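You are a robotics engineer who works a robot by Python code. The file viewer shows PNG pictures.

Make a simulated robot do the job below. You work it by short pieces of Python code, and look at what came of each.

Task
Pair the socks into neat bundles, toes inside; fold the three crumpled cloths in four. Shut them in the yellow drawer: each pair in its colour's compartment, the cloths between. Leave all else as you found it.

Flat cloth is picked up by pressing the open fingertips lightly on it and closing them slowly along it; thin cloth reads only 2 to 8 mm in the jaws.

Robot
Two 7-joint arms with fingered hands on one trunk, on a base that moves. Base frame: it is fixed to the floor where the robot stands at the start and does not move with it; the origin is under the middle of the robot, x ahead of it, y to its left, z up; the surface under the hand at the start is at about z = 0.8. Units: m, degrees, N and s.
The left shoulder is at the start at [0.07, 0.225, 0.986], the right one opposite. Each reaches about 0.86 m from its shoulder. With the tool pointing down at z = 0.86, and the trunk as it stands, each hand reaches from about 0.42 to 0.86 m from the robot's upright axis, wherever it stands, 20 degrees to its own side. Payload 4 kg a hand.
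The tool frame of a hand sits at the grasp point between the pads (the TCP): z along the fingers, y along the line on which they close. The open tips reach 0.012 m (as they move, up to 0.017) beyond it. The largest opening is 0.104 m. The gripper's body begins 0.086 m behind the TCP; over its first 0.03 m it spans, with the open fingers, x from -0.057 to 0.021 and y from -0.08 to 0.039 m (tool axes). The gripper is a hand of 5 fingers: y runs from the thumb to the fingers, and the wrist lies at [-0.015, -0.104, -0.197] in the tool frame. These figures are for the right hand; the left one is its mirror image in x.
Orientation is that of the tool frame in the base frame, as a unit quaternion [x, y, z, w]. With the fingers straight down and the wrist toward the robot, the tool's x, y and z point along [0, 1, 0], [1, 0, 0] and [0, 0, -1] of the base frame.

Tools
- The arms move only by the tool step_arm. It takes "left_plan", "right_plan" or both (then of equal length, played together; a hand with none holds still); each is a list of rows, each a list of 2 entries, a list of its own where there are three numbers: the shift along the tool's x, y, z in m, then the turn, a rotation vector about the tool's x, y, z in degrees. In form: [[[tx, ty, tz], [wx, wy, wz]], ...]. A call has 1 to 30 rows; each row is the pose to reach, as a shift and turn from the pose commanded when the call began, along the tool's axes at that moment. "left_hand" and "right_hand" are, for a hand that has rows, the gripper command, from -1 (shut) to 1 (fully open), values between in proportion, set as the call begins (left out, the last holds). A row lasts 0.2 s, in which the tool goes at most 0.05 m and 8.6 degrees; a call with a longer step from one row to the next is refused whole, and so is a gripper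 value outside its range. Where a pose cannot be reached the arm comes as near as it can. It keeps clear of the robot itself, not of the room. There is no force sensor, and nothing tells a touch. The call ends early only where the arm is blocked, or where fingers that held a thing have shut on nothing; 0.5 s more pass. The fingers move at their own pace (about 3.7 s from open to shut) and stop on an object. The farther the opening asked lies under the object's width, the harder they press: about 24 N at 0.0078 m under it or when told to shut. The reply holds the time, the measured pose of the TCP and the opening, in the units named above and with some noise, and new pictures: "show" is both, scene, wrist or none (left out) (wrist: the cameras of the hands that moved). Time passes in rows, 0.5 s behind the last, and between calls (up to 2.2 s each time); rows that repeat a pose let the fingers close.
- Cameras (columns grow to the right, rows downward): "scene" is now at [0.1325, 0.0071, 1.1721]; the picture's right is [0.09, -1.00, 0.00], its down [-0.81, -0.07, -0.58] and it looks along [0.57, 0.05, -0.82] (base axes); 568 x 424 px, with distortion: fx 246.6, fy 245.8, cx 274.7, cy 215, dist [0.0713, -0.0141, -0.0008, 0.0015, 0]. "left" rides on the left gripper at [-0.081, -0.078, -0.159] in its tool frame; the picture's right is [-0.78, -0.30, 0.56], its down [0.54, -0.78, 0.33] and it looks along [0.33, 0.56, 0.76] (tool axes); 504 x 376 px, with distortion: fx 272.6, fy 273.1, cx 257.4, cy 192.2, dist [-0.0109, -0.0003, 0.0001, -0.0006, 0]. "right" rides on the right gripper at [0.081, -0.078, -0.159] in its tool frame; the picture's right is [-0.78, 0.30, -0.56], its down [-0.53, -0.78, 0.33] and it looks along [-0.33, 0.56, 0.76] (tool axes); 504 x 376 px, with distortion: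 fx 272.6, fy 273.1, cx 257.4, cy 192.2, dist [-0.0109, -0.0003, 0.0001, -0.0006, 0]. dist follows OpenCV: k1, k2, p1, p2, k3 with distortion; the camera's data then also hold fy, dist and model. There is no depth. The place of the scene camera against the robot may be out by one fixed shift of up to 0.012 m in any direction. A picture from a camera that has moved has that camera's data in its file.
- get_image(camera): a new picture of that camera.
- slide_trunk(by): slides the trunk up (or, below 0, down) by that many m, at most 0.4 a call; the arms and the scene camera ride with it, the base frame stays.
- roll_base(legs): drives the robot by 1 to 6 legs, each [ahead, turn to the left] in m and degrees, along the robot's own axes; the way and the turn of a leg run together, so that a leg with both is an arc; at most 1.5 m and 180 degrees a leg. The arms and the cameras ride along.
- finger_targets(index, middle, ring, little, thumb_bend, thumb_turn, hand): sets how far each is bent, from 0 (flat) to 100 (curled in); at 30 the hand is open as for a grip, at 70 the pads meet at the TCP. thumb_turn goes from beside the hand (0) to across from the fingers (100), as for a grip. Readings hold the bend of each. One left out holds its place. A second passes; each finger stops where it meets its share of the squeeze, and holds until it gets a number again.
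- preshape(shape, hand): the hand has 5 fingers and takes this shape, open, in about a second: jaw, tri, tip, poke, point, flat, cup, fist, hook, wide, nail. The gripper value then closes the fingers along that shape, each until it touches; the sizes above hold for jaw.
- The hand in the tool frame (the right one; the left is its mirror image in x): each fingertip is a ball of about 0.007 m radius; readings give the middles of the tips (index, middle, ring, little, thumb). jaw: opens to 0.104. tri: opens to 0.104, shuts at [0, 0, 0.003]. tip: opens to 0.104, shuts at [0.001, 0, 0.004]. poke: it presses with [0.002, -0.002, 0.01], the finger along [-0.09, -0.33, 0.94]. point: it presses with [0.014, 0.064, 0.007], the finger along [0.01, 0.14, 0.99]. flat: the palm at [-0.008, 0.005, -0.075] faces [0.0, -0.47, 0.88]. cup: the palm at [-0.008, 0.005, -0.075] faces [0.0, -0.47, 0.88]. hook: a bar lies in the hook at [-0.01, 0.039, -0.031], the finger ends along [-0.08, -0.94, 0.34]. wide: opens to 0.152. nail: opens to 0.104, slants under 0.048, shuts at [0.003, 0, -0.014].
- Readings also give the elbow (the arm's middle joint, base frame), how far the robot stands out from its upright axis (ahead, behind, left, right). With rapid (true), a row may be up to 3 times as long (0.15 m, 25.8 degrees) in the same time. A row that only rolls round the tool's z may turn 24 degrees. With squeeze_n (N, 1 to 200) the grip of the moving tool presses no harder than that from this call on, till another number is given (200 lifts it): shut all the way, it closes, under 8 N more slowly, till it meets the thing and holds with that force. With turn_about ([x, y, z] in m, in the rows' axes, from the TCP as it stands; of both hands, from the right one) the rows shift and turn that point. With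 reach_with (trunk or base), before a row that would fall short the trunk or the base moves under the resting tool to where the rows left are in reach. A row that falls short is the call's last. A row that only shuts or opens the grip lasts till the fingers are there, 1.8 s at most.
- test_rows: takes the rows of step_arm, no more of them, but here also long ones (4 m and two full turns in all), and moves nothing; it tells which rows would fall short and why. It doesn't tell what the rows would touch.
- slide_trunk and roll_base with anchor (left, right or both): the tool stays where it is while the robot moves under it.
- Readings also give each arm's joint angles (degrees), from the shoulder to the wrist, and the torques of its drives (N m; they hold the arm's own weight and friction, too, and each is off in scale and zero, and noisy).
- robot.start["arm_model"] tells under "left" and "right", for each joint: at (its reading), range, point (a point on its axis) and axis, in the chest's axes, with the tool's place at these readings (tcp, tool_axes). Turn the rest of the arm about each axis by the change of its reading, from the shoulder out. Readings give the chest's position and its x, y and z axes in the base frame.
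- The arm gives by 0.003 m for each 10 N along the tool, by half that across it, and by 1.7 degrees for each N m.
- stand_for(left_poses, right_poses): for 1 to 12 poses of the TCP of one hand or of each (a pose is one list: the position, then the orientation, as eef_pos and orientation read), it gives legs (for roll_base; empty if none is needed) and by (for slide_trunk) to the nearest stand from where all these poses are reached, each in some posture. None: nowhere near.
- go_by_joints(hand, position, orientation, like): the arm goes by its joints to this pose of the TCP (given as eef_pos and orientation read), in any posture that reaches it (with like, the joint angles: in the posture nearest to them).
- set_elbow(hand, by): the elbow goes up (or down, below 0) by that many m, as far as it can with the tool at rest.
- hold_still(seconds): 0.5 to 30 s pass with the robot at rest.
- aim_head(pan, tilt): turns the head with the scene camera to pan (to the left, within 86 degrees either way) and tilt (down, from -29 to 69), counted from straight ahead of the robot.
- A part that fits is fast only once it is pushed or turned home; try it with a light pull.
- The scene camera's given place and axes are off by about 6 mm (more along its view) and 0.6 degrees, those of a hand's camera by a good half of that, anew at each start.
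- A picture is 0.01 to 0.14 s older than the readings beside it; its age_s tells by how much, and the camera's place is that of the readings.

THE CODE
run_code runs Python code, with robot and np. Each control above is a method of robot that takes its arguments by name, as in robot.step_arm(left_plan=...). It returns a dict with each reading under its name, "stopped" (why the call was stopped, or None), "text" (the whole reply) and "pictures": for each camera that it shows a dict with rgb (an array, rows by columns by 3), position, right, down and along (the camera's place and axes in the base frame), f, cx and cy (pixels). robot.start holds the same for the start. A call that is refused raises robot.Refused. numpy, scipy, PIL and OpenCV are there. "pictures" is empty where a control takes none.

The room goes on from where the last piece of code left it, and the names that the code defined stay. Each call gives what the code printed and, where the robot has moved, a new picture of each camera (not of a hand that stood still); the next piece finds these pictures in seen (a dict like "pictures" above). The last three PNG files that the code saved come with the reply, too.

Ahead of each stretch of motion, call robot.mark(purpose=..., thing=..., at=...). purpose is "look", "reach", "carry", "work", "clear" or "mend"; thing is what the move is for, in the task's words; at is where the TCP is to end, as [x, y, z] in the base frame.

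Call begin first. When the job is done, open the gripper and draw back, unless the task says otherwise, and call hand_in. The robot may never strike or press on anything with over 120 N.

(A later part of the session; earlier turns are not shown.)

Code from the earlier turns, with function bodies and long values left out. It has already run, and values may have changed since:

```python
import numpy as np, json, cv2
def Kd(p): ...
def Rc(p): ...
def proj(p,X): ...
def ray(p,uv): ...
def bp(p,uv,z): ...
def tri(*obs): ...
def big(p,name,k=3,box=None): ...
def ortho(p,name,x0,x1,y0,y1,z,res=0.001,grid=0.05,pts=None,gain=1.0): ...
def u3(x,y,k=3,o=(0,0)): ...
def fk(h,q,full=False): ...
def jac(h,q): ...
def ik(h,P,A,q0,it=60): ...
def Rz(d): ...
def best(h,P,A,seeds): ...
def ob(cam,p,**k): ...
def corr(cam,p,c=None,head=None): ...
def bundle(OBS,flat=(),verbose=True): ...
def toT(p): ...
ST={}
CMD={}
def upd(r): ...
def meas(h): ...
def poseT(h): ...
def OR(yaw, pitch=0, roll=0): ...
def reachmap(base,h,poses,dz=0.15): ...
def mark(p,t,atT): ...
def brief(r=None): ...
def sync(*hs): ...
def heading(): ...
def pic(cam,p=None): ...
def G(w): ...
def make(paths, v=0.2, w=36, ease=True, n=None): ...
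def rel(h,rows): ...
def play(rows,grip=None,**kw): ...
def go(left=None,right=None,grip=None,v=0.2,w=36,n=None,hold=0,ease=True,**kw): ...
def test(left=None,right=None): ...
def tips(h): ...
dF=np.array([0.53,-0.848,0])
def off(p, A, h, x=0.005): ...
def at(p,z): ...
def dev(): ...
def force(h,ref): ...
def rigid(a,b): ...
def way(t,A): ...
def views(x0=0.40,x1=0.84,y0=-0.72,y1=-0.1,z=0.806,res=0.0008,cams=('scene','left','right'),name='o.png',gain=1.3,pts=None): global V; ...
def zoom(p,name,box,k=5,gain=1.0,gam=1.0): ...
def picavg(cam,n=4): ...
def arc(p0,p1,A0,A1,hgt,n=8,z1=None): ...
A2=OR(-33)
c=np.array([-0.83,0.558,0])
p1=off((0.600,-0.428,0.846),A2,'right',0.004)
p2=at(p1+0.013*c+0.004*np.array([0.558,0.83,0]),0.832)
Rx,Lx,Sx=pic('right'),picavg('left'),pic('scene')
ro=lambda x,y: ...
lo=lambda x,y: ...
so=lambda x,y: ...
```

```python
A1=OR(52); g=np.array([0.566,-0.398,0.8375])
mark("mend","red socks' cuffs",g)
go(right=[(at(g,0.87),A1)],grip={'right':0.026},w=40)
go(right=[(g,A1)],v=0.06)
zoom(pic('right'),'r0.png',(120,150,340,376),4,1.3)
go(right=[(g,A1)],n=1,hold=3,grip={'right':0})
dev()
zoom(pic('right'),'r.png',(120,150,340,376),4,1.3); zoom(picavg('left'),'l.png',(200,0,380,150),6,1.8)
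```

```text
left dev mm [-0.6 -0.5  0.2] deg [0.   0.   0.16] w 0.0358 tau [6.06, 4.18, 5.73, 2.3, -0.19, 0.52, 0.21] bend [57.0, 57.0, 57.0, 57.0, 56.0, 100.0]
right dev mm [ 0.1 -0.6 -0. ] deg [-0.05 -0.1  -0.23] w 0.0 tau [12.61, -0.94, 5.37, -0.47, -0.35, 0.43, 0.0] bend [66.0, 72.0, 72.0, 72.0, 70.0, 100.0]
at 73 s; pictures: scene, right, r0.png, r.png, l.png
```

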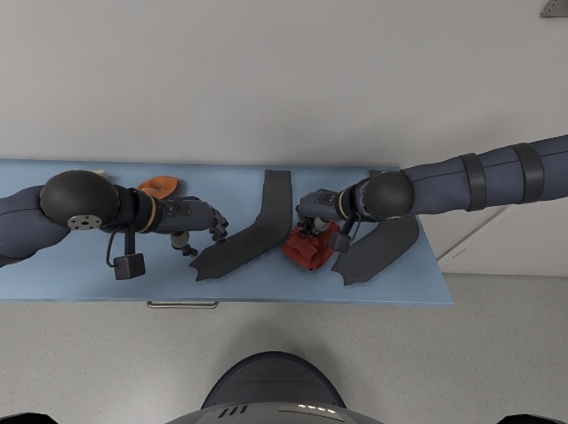

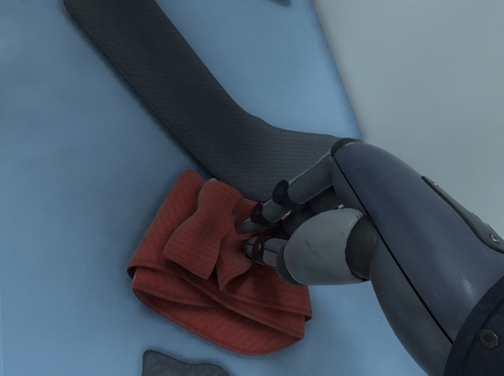

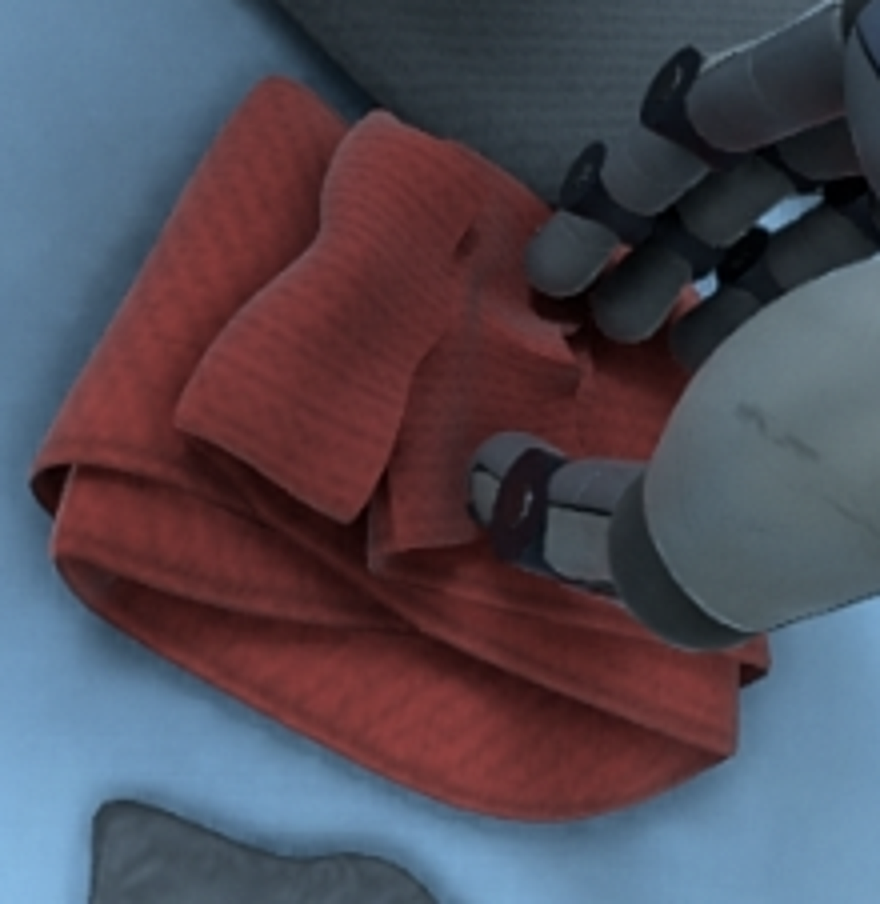

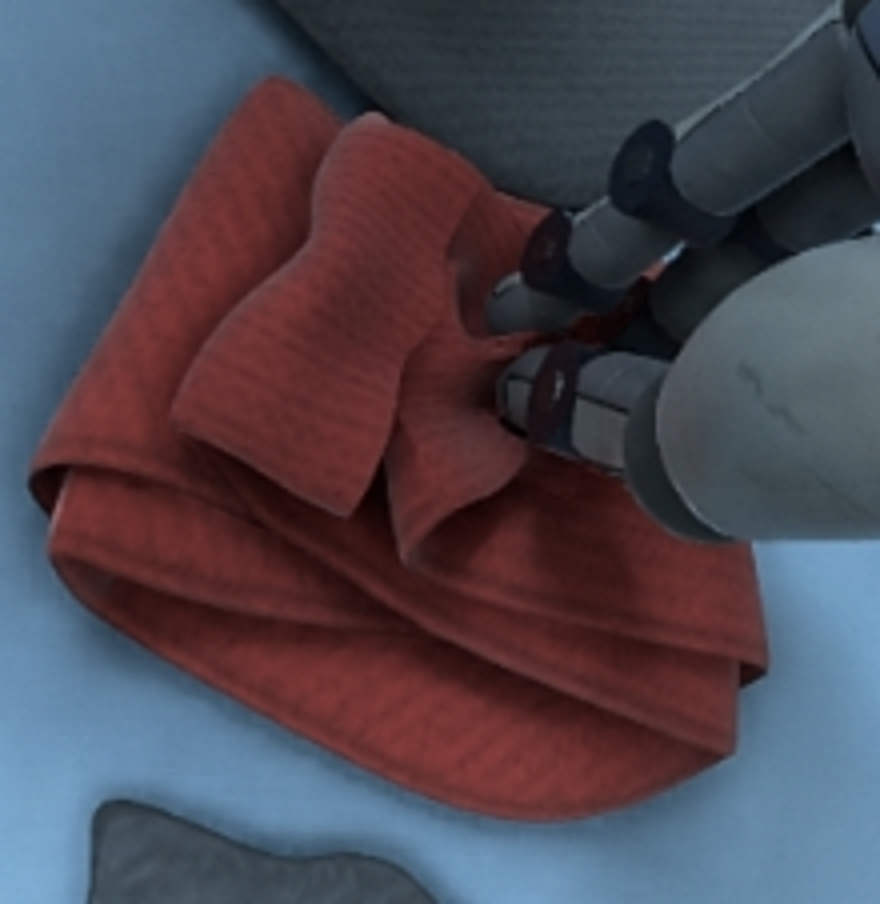

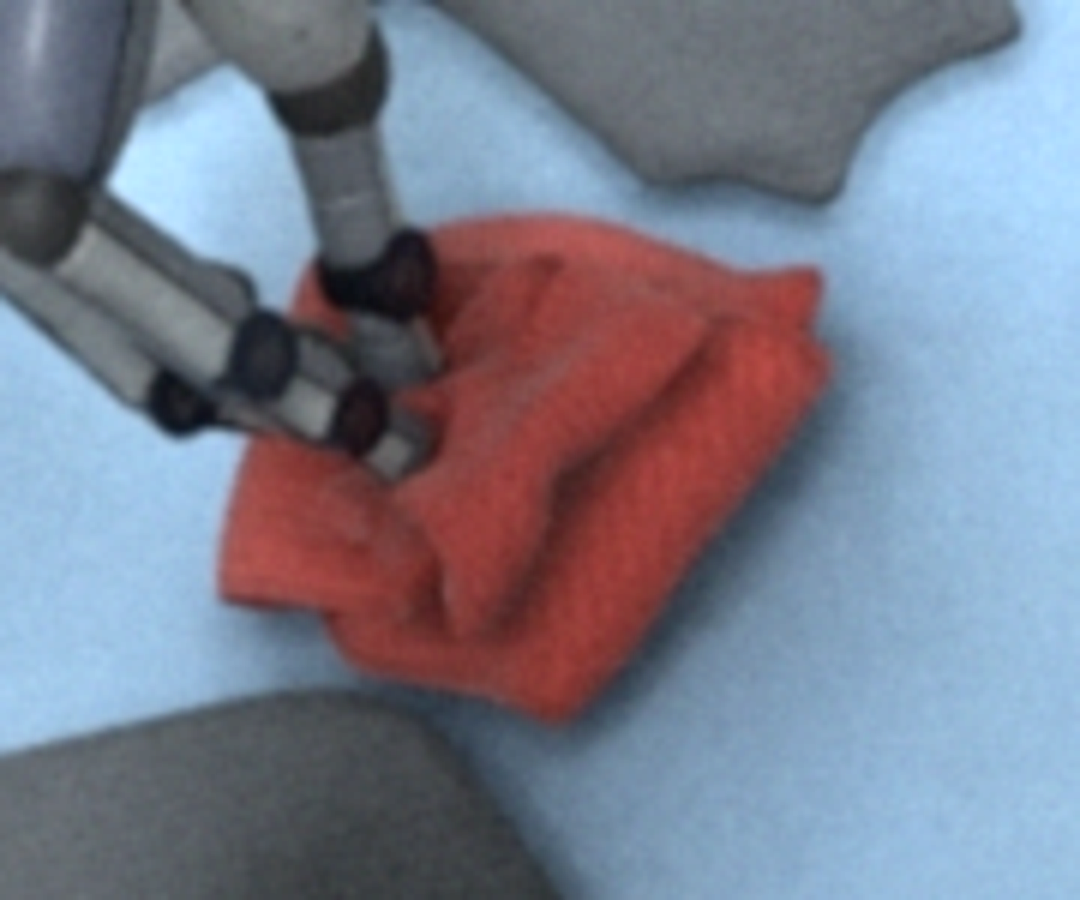

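```python
A2=OR(52,0,-35); p1=np.array([0.513,-0.352,0.836])
wr=arc(CMD['right'][0],p1,A1,A2,0.028)
test(right=wr)
mark("mend","red socks' cuffs",p1)
go(right=wr,v=0.06,w=25)
zoom(pic('right'),'r.png',(120,120,400,376),4,1.3); zoom(picavg('left'),'l.png',(200,0,380,150),6,1.8); zoom(pic('scene'),'s.png',(250,180,380,290),7,1.4)
```

```text
every row is in reach
right fingertips at the last pose, as now bent (base frame): [[0.582, -0.209, 0.827], [0.591, -0.224, 0.84], [0.604, -0.227, 0.852], [0.609, -0.228, 0.871], [0.582, -0.223, 0.834]]
at 75 s; pictures: scene, right, r.png, l.png, s.png
```

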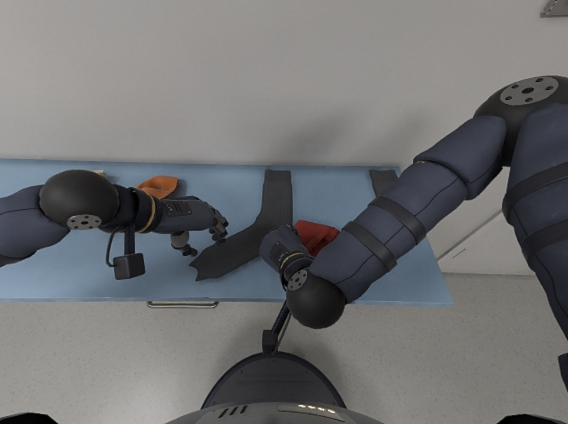

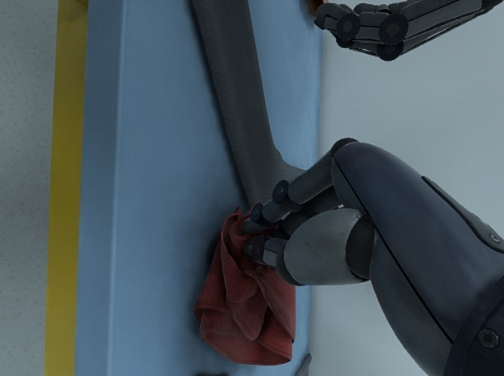

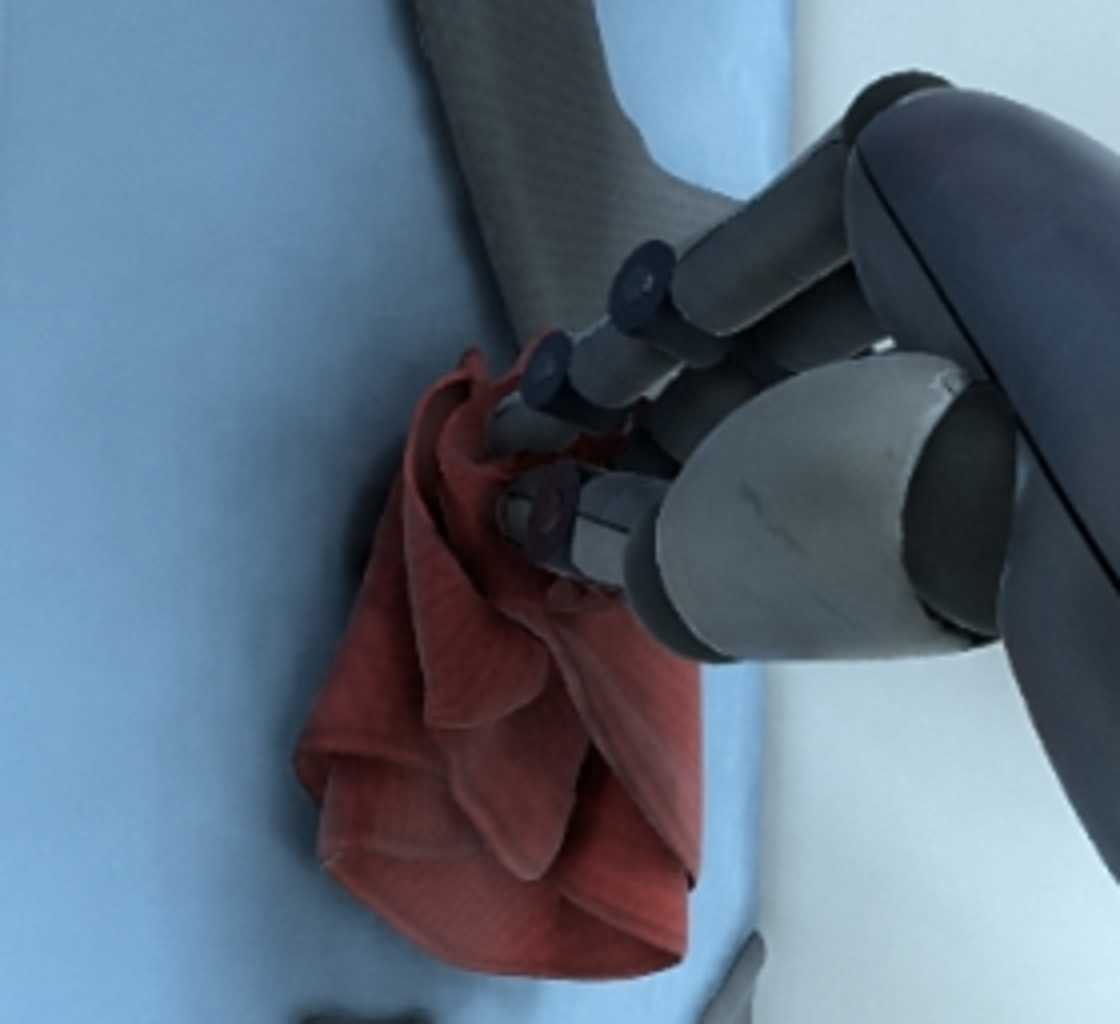

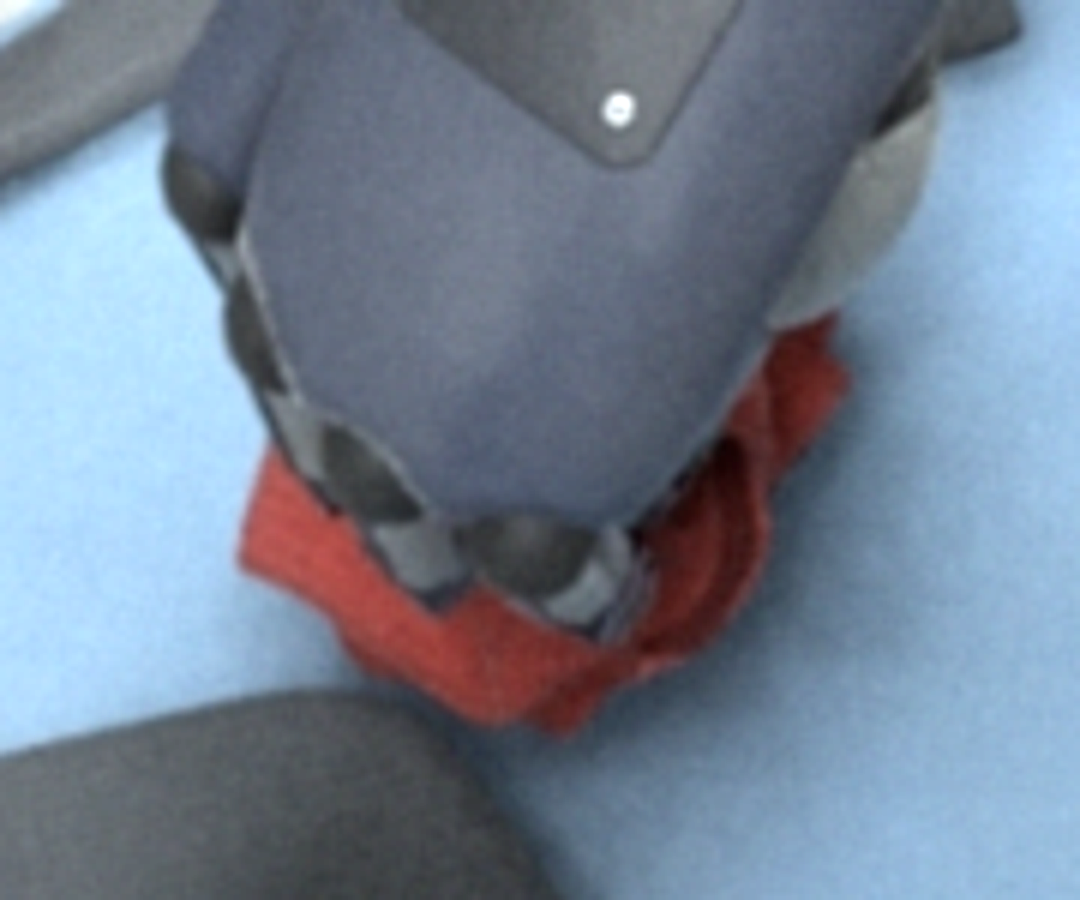

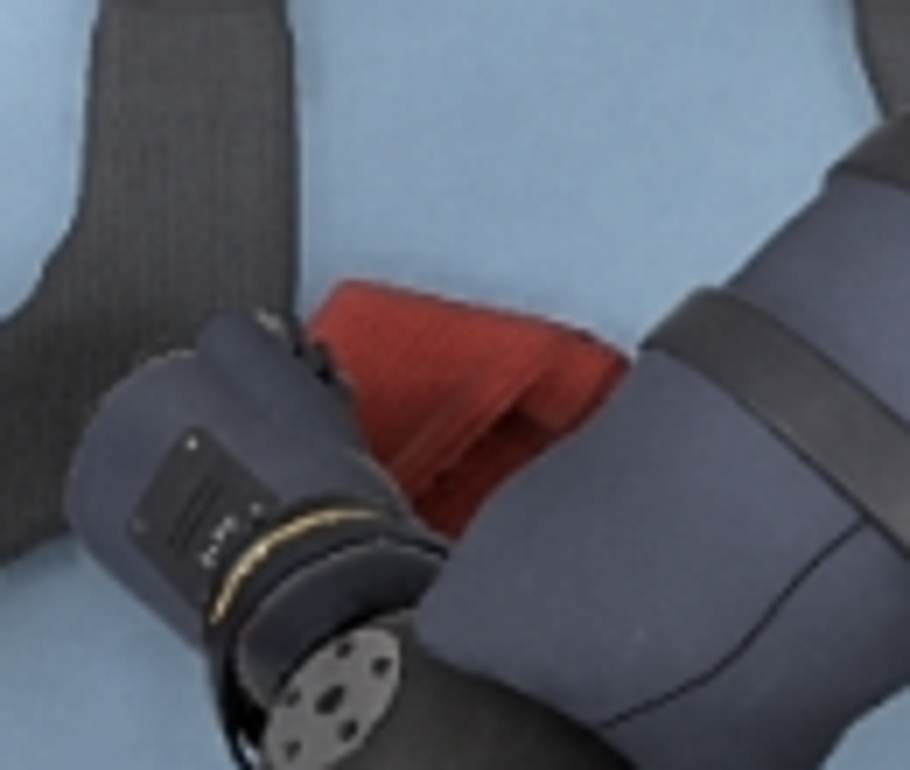

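```python
p2=np.array([0.497,-0.347,0.830])
go(right=[(p2,A2)],v=0.05)
mark("clear","red socks",(0.52,-0.37,0.90))
go(right=[(p2+[-0.006,0.004,0],A2)],n=5,grip={'right':0.034})
go(right=[(p2+[-0.012,0.008,0.03],OR(50,0,-25)),((0.53,-0.37,0.90),OR(25))],v=0.12)
Rx,Lx,Sx=pic('right'),picavg('left'),pic('scene')
zoom(Rx,'r.png',(100,160,340,376),5,1.3); zoom(Lx,'l.png',(200,0,380,150),6,1.8); zoom(Sx,'s.png',(250,180,380,290),7,1.4)
```

```text
at 80 s; pictures: scene, right, r.png, l.png, s.png
```

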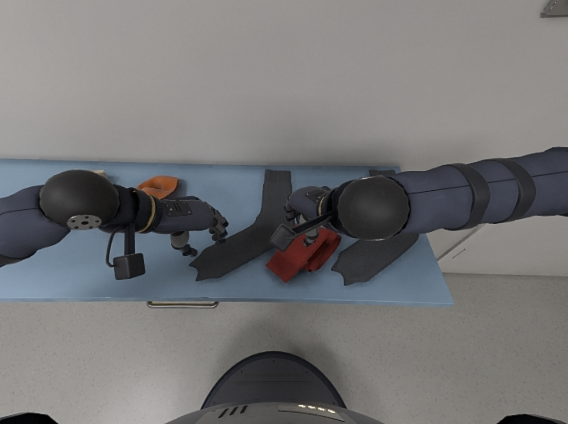

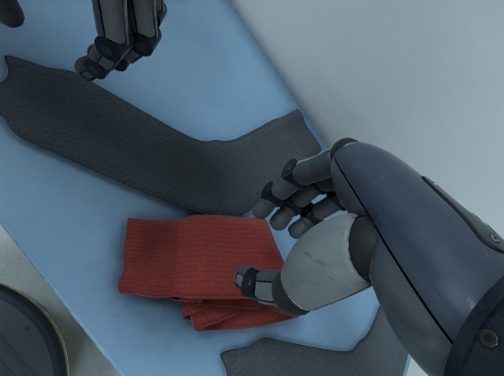

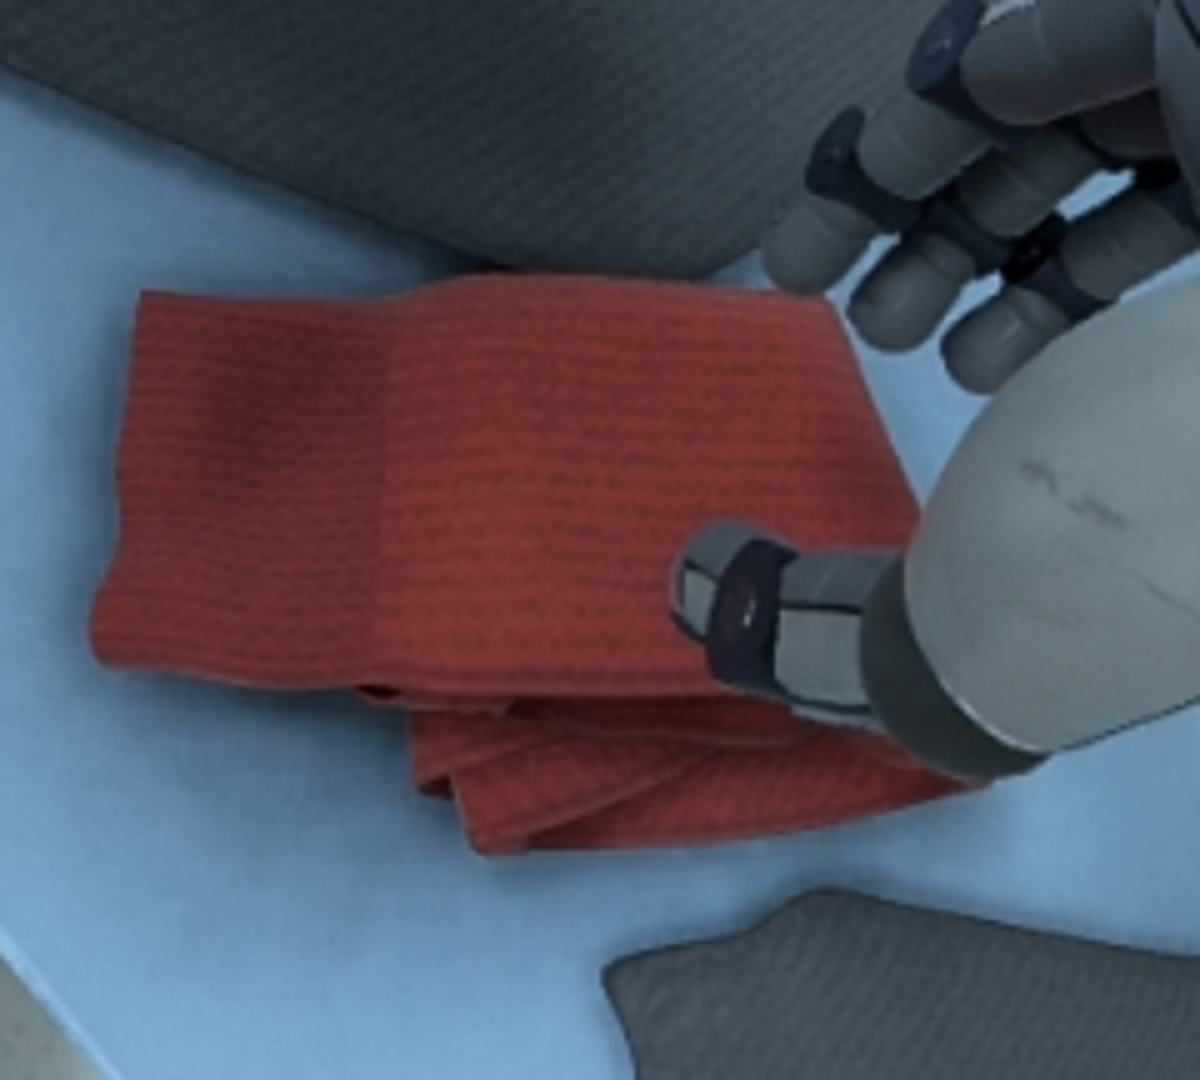

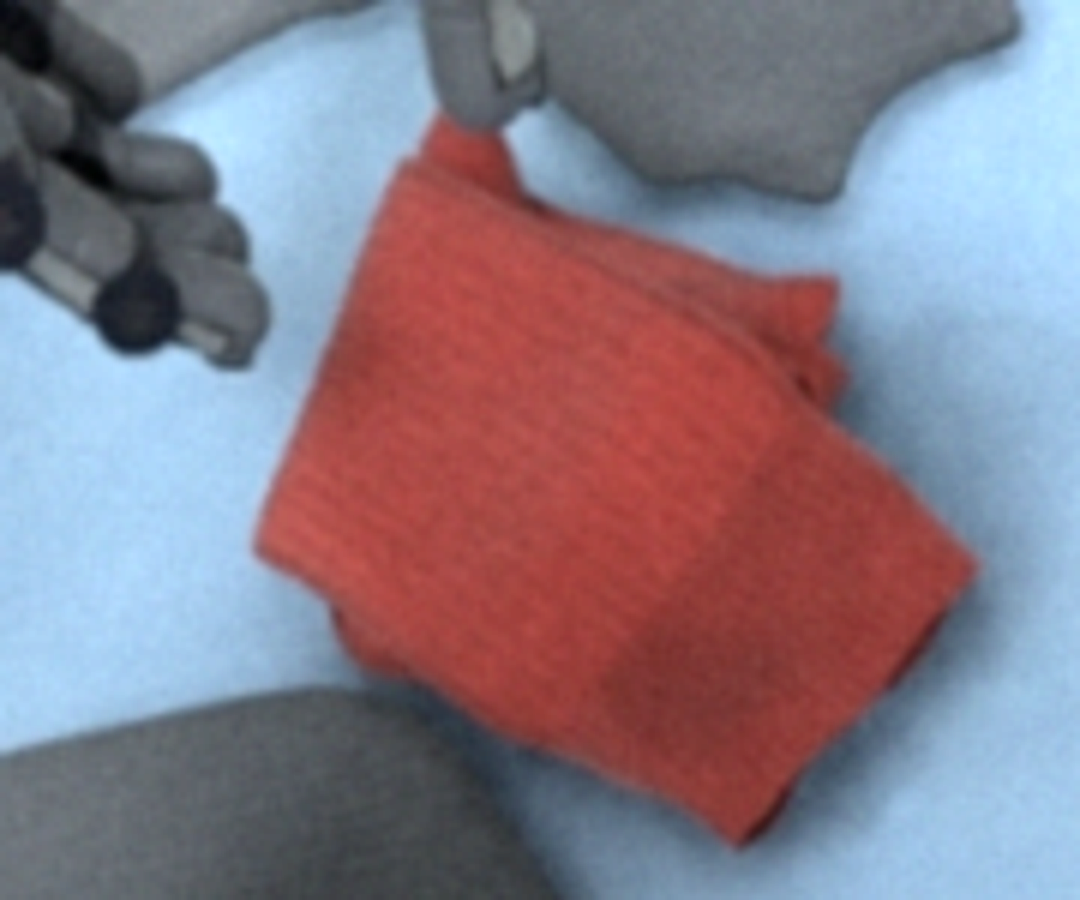

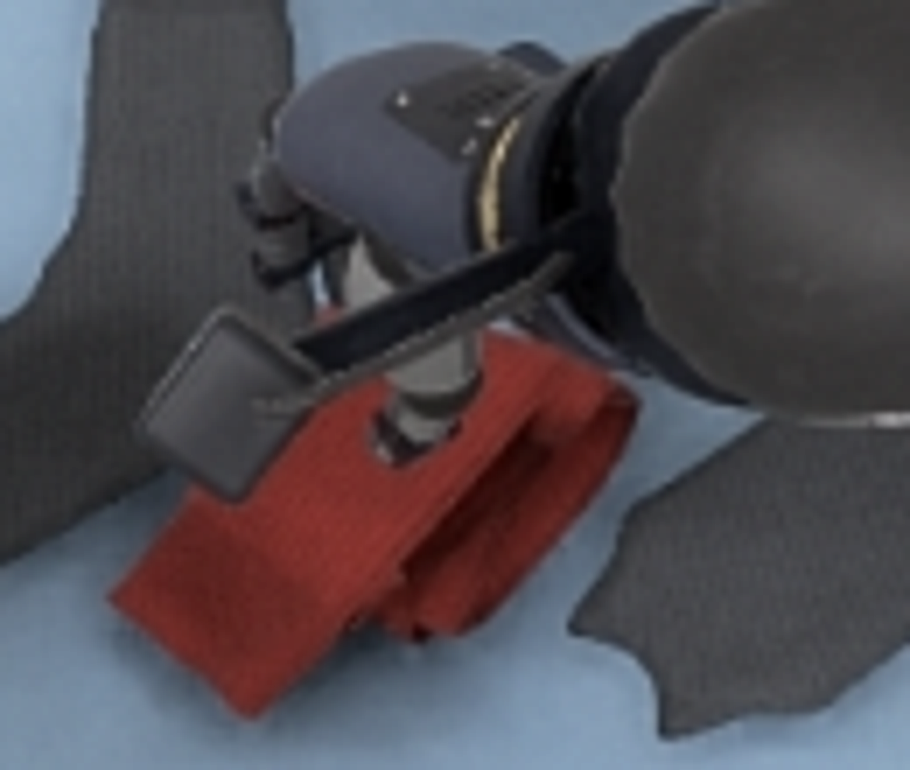

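```python
mark("reach","grey sock",(0.78,-0.325,0.85))
r=upd(robot.preshape(shape='tip',hand='right'))
print(ST['right_fingertips'],ST['right_bend'],ST['right_gripper_width'])
views(0.42,0.84,-0.70,-0.1,0.808,0.0007,cams=('scene','right'))
zoom(picavg('left'),'l.png',(100,0,380,200),5,1.8)
```

```text
[[-0.0006, 0.0585, 0.002], [-0.0091, -0.0041, -0.0427], [-0.025, -0.0071, -0.049], [-0.0365, -0.009, -0.057], [-0.0008, -0.0591, 0.0022]] [32.0, 91.0, 92.0, 93.0, 34.0, 98.0] 0.0915
at 81 s; pictures: scene, right, o.png, l.png
```

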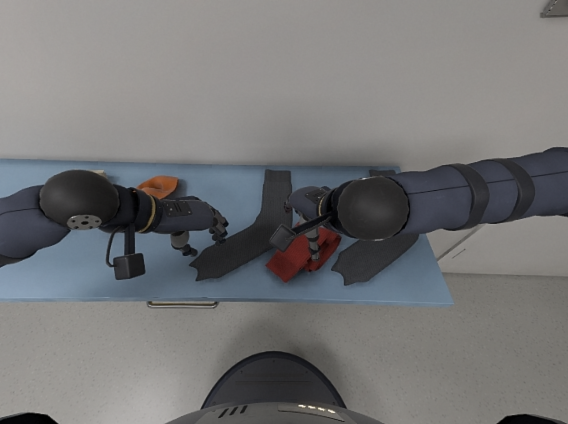

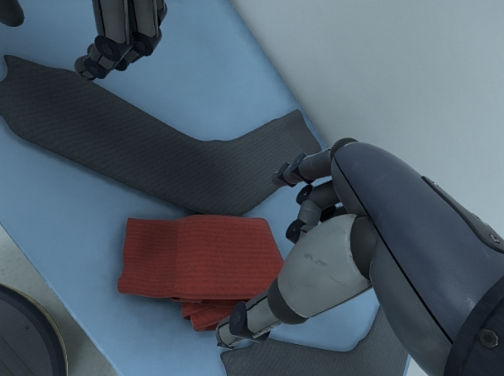

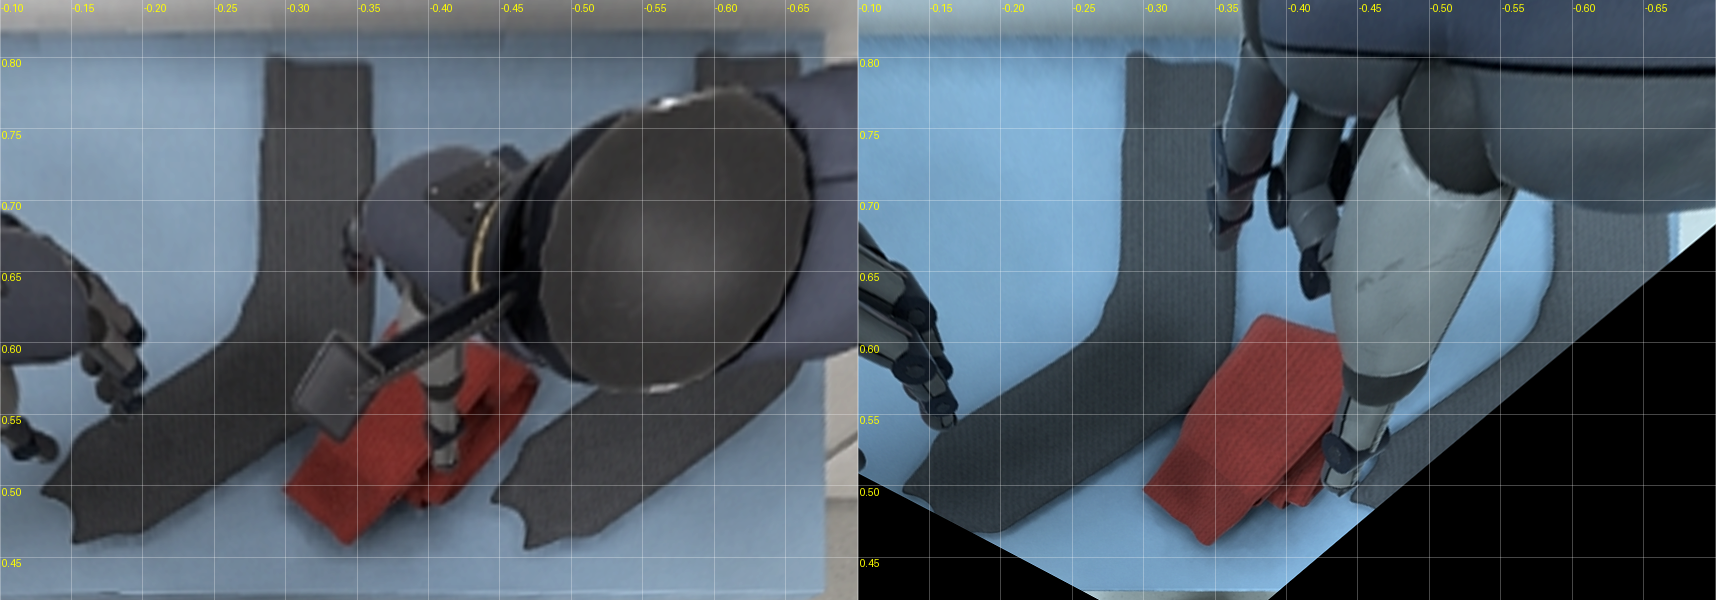

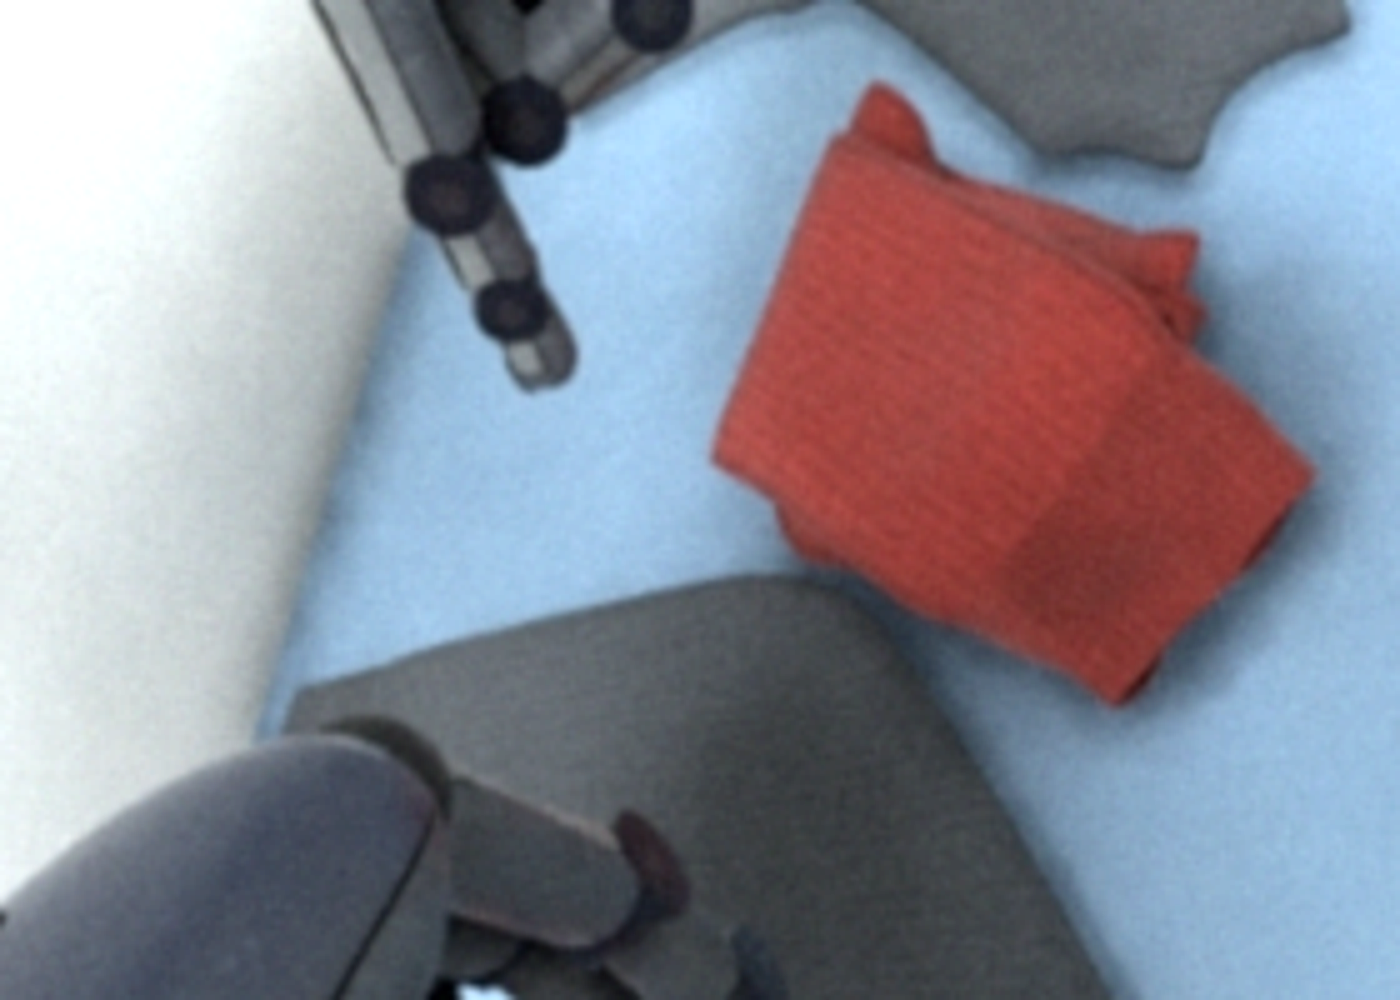

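```python
grey1=[(0.801,-0.288),(0.797,-0.361),(0.495,-0.128),(0.461,-0.151)]
grey2=[(0.804,-0.589),(0.804,-0.661),(0.490,-0.444),(0.457,-0.469)]
th,F=rigid(grey1,grey2); print(th,[F((*p,0)).round(3) for p in grey1])
gR=np.array([0.786,-0.3245,0]); gL=np.array([0.478,-0.1395,0])+0.022*dF
tR,tL=F(gR),F(gL); ch=(tR-tL)/np.linalg.norm(tR-tL); nn=np.array([ch[1],-ch[0],0]); print(gL,tL,tR,nn)
AR=OR(90,0,-28); AR2=OR(90+th,0,-28)
for yw in (15,0,-15):
    AL=OR(yw,0,0); AL2=OR(yw+th)
    print(yw); test(left=[(at(gL,0.813),AL),(at(gL,0.975),AL),(at(tL,0.96)+0.06*nn,AL2),(at(tL,0.925)+0.07*nn,AL2),(at(tL,0.82),AL2)],
      right=[(at(gR,0.813),AR),(at(gR,0.975),AR),(at(tR,0.96)+0.06*nn,AR2),(at(tR,0.925)+0.07*nn,AR2),(at(tR,0.82),AR2)])
```

```text
2.9462667565576783 [array([ 0.804, -0.588,  0.   ]), array([ 0.804, -0.661,  0.   ]), array([ 0.49 , -0.444,  0.   ]), array([ 0.457, -0.469,  0.   ])]
[ 0.48966  -0.158156  0.      ] [ 0.4863112  -0.47465389  0.        ] [ 0.79080948 -0.62554632  0.        ] [-0.44401693 -0.89601839  0.        ]
15
left hand would fall short: row 1, 2, 3, 4, 5 (row 1: joint 4 at its end (1 is at the shoulder); short by 0.045 m and 46.0 degrees; the last pose is in reach with the trunk moved by 0.05 m; with reach_with the robot looks for a place from which the rows are in reach)
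left fingertips at the last pose, as now bent (base frame): [[0.609, -0.336, 0.816], [0.6, -0.321, 0.816], [0.593, -0.307, 0.82], [0.585, -0.293, 0.832], [0.564, -0.356, 0.817]]
right fingertips at the last pose, as now bent (base frame): [[0.902, -0.359, 0.818], [0.907, -0.423, 0.865], [0.917, -0.423, 0.879], [0.924, -0.423, 0.891], [0.936, -0.473, 0.819]]
0
left hand would fall short: row 1, 2, 3, 4 (row 1: joint 4 at its end (1 is at the shoulder); short by 0.039 m and 32.0 degrees; another posture of the arm reaches the last pose; with reach_with the robot looks for a place from which the rows are in reach)
left fingertips at the last pose, as now bent (base frame): [[0.61, -0.342, 0.816], [0.605, -0.326, 0.816], [0.602, -0.31, 0.82], [0.598, -0.295, 0.832], [0.562, -0.351, 0.817]]
right fingertips at the last pose, as now bent (base frame): [[0.902, -0.359, 0.818], [0.907, -0.423, 0.865], [0.917, -0.423, 0.879], [0.924, -0.423, 0.891], [0.936, -0.473, 0.819]]
-15
left hand would fall short: row 1, 2, 3 (row 1: joint 4 at its end (1 is at the shoulder); short by 0.02 m and 12.0 degrees; another posture of the arm reaches the last pose; with reach_with the robot looks for a place from which the rows are in reach)
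left fingertips at the last pose, as now bent (base frame): [[0.61, -0.348, 0.816], [0.609, -0.331, 0.816], [0.61, -0.315, 0.82], [0.61, -0.299, 0.832], [0.561, -0.344, 0.817]]
right fingertips at the last pose, as now bent (base frame): [[0.902, -0.359, 0.818], [0.907, -0.423, 0.865], [0.917, -0.423, 0.879], [0.924, -0.423, 0.891], [0.936, -0.473, 0.819]]
at 81 s; pictures: scene
```

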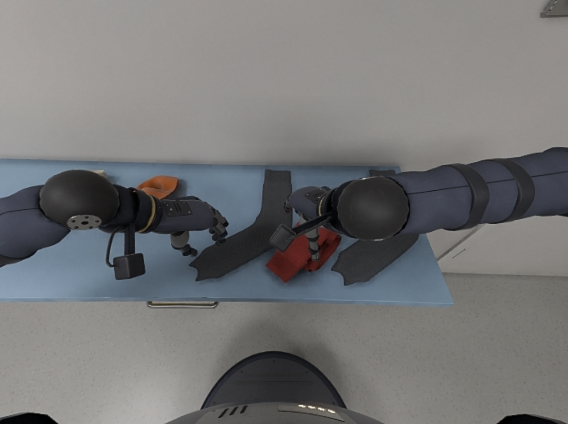

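```python
toe1=np.array([0.478,-0.1395,0]); AL=OR(-58); AL2=OR(-58+th)
gL=off(toe1+0.034*dF,AL,'left',0.003); hL=gL+0.012*dF; tL=F(hL)
test(left=[(at(gL,0.813),AL),(at(gL,0.975),AL),(at(tL,0.96)+0.06*nn,AL2),(at(tL,0.925)+0.07*nn,AL2),(at(tL,0.82),AL2)])
mark("reach","grey sock",at(gR,0.812))
go(left=[(at(gL,0.87),AL),(at(gL,0.84),AL)],right=[((0.70,-0.34,0.89),OR(70,0,-15)),(at(gR,0.84),AR)],grip={'left':0.026,'right':0.03},v=0.1,w=30)
brief(); print(ST['right_fingertips'],tips('right').round(4))
views(0.42,0.84,-0.50,-0.05,0.805,0.0006,cams=('left','right'),pts=[gL,gR])
```

```text
left hand would fall short: row 3, 4, 5 (row 3: the arm would meet the other arm; short by 0.193 m and 1.0 degrees; the last pose is in reach with the trunk moved by 0.2 m; with reach_with the robot looks for a place from which the rows are in reach)
left fingertips at the last pose, as now bent (base frame): [[0.616, -0.382, 0.816], [0.627, -0.369, 0.816], [0.638, -0.357, 0.82], [0.65, -0.346, 0.832], [0.583, -0.345, 0.817]]
left [ 0.4926 -0.1705  0.84  ] ypr [-58.4  -0.    0. ] w 0.0272 q [38, 65, -55, 137, 63, -58, 6]
right [ 0.7862 -0.3245  0.8397] ypr [ 90.    0.1 -27.7] w 0.0304 q [82, 24, -98, 76, 91, -33, -49]
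t 84.6 stopped None
[[-0.0002, 0.0224, 0.0044], [-0.0083, -0.0032, -0.0474], [-0.0253, -0.007, -0.0547], [-0.0363, -0.008, -0.0611], [-0.0004, -0.0224, 0.003]] [[ 0.7884 -0.3021  0.8359]
 [ 0.7714 -0.3278  0.8855]
 [ 0.7831 -0.3316  0.8999]
 [ 0.7898 -0.3326  0.9107]
 [ 0.7879 -0.3469  0.8372]]
at 85 s; pictures: scene, right, left, o.png
```

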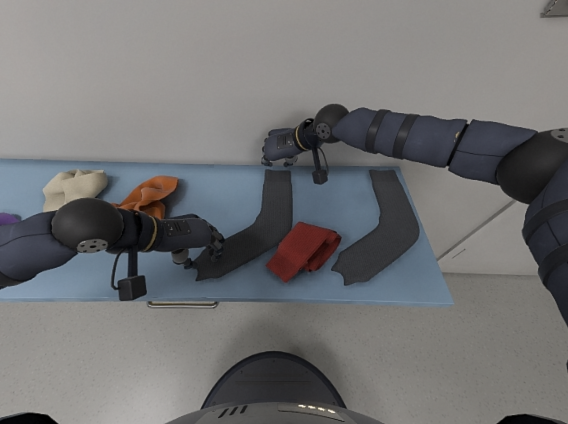

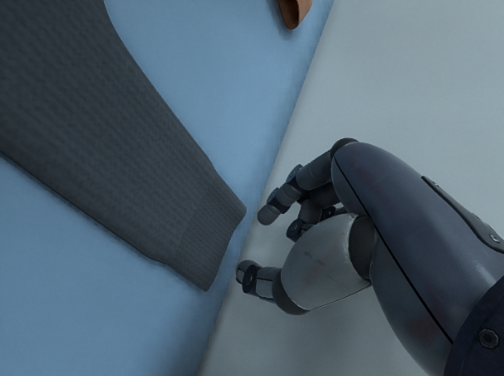

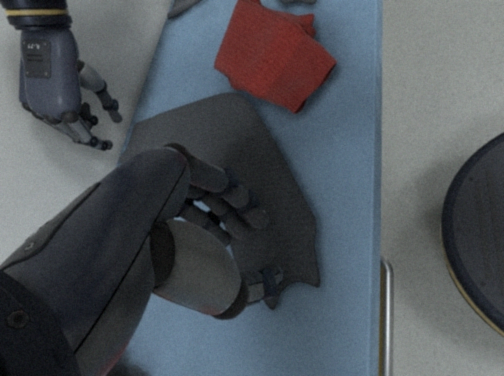

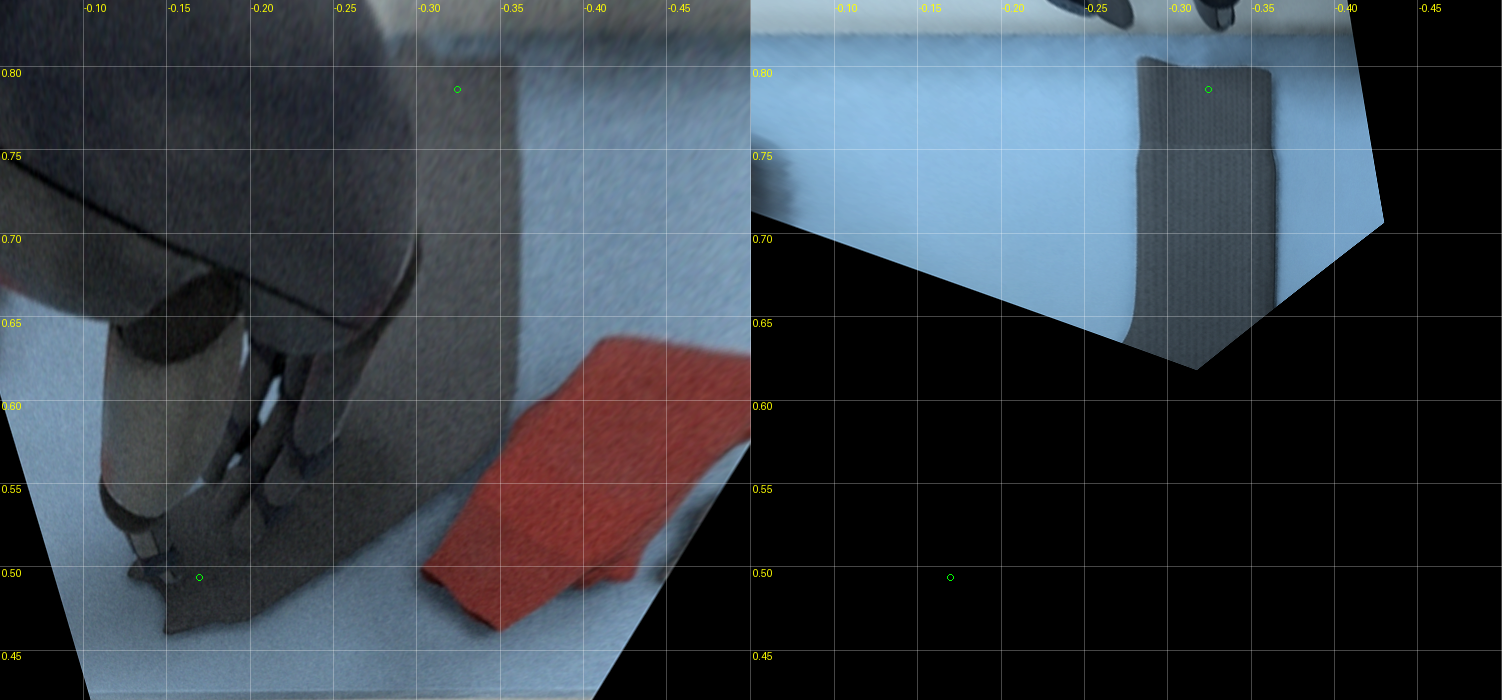

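```python
AR=OR(90,1.2,-28); AR2=OR(90+th,1.2,-28)
go(left=[(at(gL,0.8128),AL)],right=[(at(gR,0.812),AR)],v=0.06)
dev()
go(left=[(at(hL,0.8125),AL)],right=[(at(gR,0.8118),AR)],n=4,ease=False,hold=2,grip={'left':0,'right':0})
dev()
zoom(pic('right'),'r.png',(120,150,340,376),4,1.6); zoom(picavg('left'),'l.png',(170,150,380,350),4,2.2)
wl=[(at(hL,0.86)+[0,0.0,0],AL),(at(hL,0.975)+[0,-0.02,0],AL),(at(tL,0.975)+0.04*nn,AL2),(at(tL,0.925)+0.07*nn,AL2),(at(tL,0.82),AL2)]
wr=[(at(gR,0.86),AR),(at(gR,0.975)+[-0.015,-0.02,0],AR),(at(tR,0.975)+0.04*nn,AR2),(at(tR,0.925)+0.07*nn,AR2),(at(tR,0.82),AR2)]
test(left=wl,right=wr)
```

```text
left dev mm [-0.8 -0.7  0.7] deg [-0.11 -0.02 -0.35] w 0.0272 tau [4.16, 5.46, 4.75, 3.35, -0.05, 0.2, 0.2] bend [60.0, 60.0, 60.0, 60.0, 59.0, 100.0]
right dev mm [ 0.1 -0.5  0.6] deg [ 0.01  0.23 -0.2 ] w 0.0304 tau [17.42, -0.18, 6.23, -0.36, 0.1, 0.74, 0.09] bend [58.0, 93.0, 95.0, 96.0, 59.0, 100.0]
left dev mm [-0.7 -0.3  1.6] deg [ 0.02 -0.11 -0.35] w 0.0 tau [4.83, 4.76, 4.3, 2.67, -0.14, -0.03, 0.2] bend [69.0, 71.0, 72.0, 72.0, 70.0, 100.0]
right dev mm [-0.8 -0.4  1. ] deg [-0.03  0.12 -0.1 ] w 0.0 tau [16.91, 1.06, 5.29, -0.09, 0.02, 0.56, 0.12] bend [66.0, 93.0, 95.0, 96.0, 70.0, 100.0]
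every row is in reach
left fingertips at the last pose, as now bent (base frame): [[0.599, -0.368, 0.816], [0.609, -0.354, 0.817], [0.62, -0.341, 0.82], [0.631, -0.329, 0.832], [0.594, -0.356, 0.816]]
right fingertips at the last pose, as now bent (base frame): [[0.916, -0.41, 0.814], [0.904, -0.424, 0.869], [0.915, -0.425, 0.884], [0.922, -0.424, 0.894], [0.924, -0.419, 0.818]]
at 88 s; pictures: scene, right, left, r.png, l.png
```

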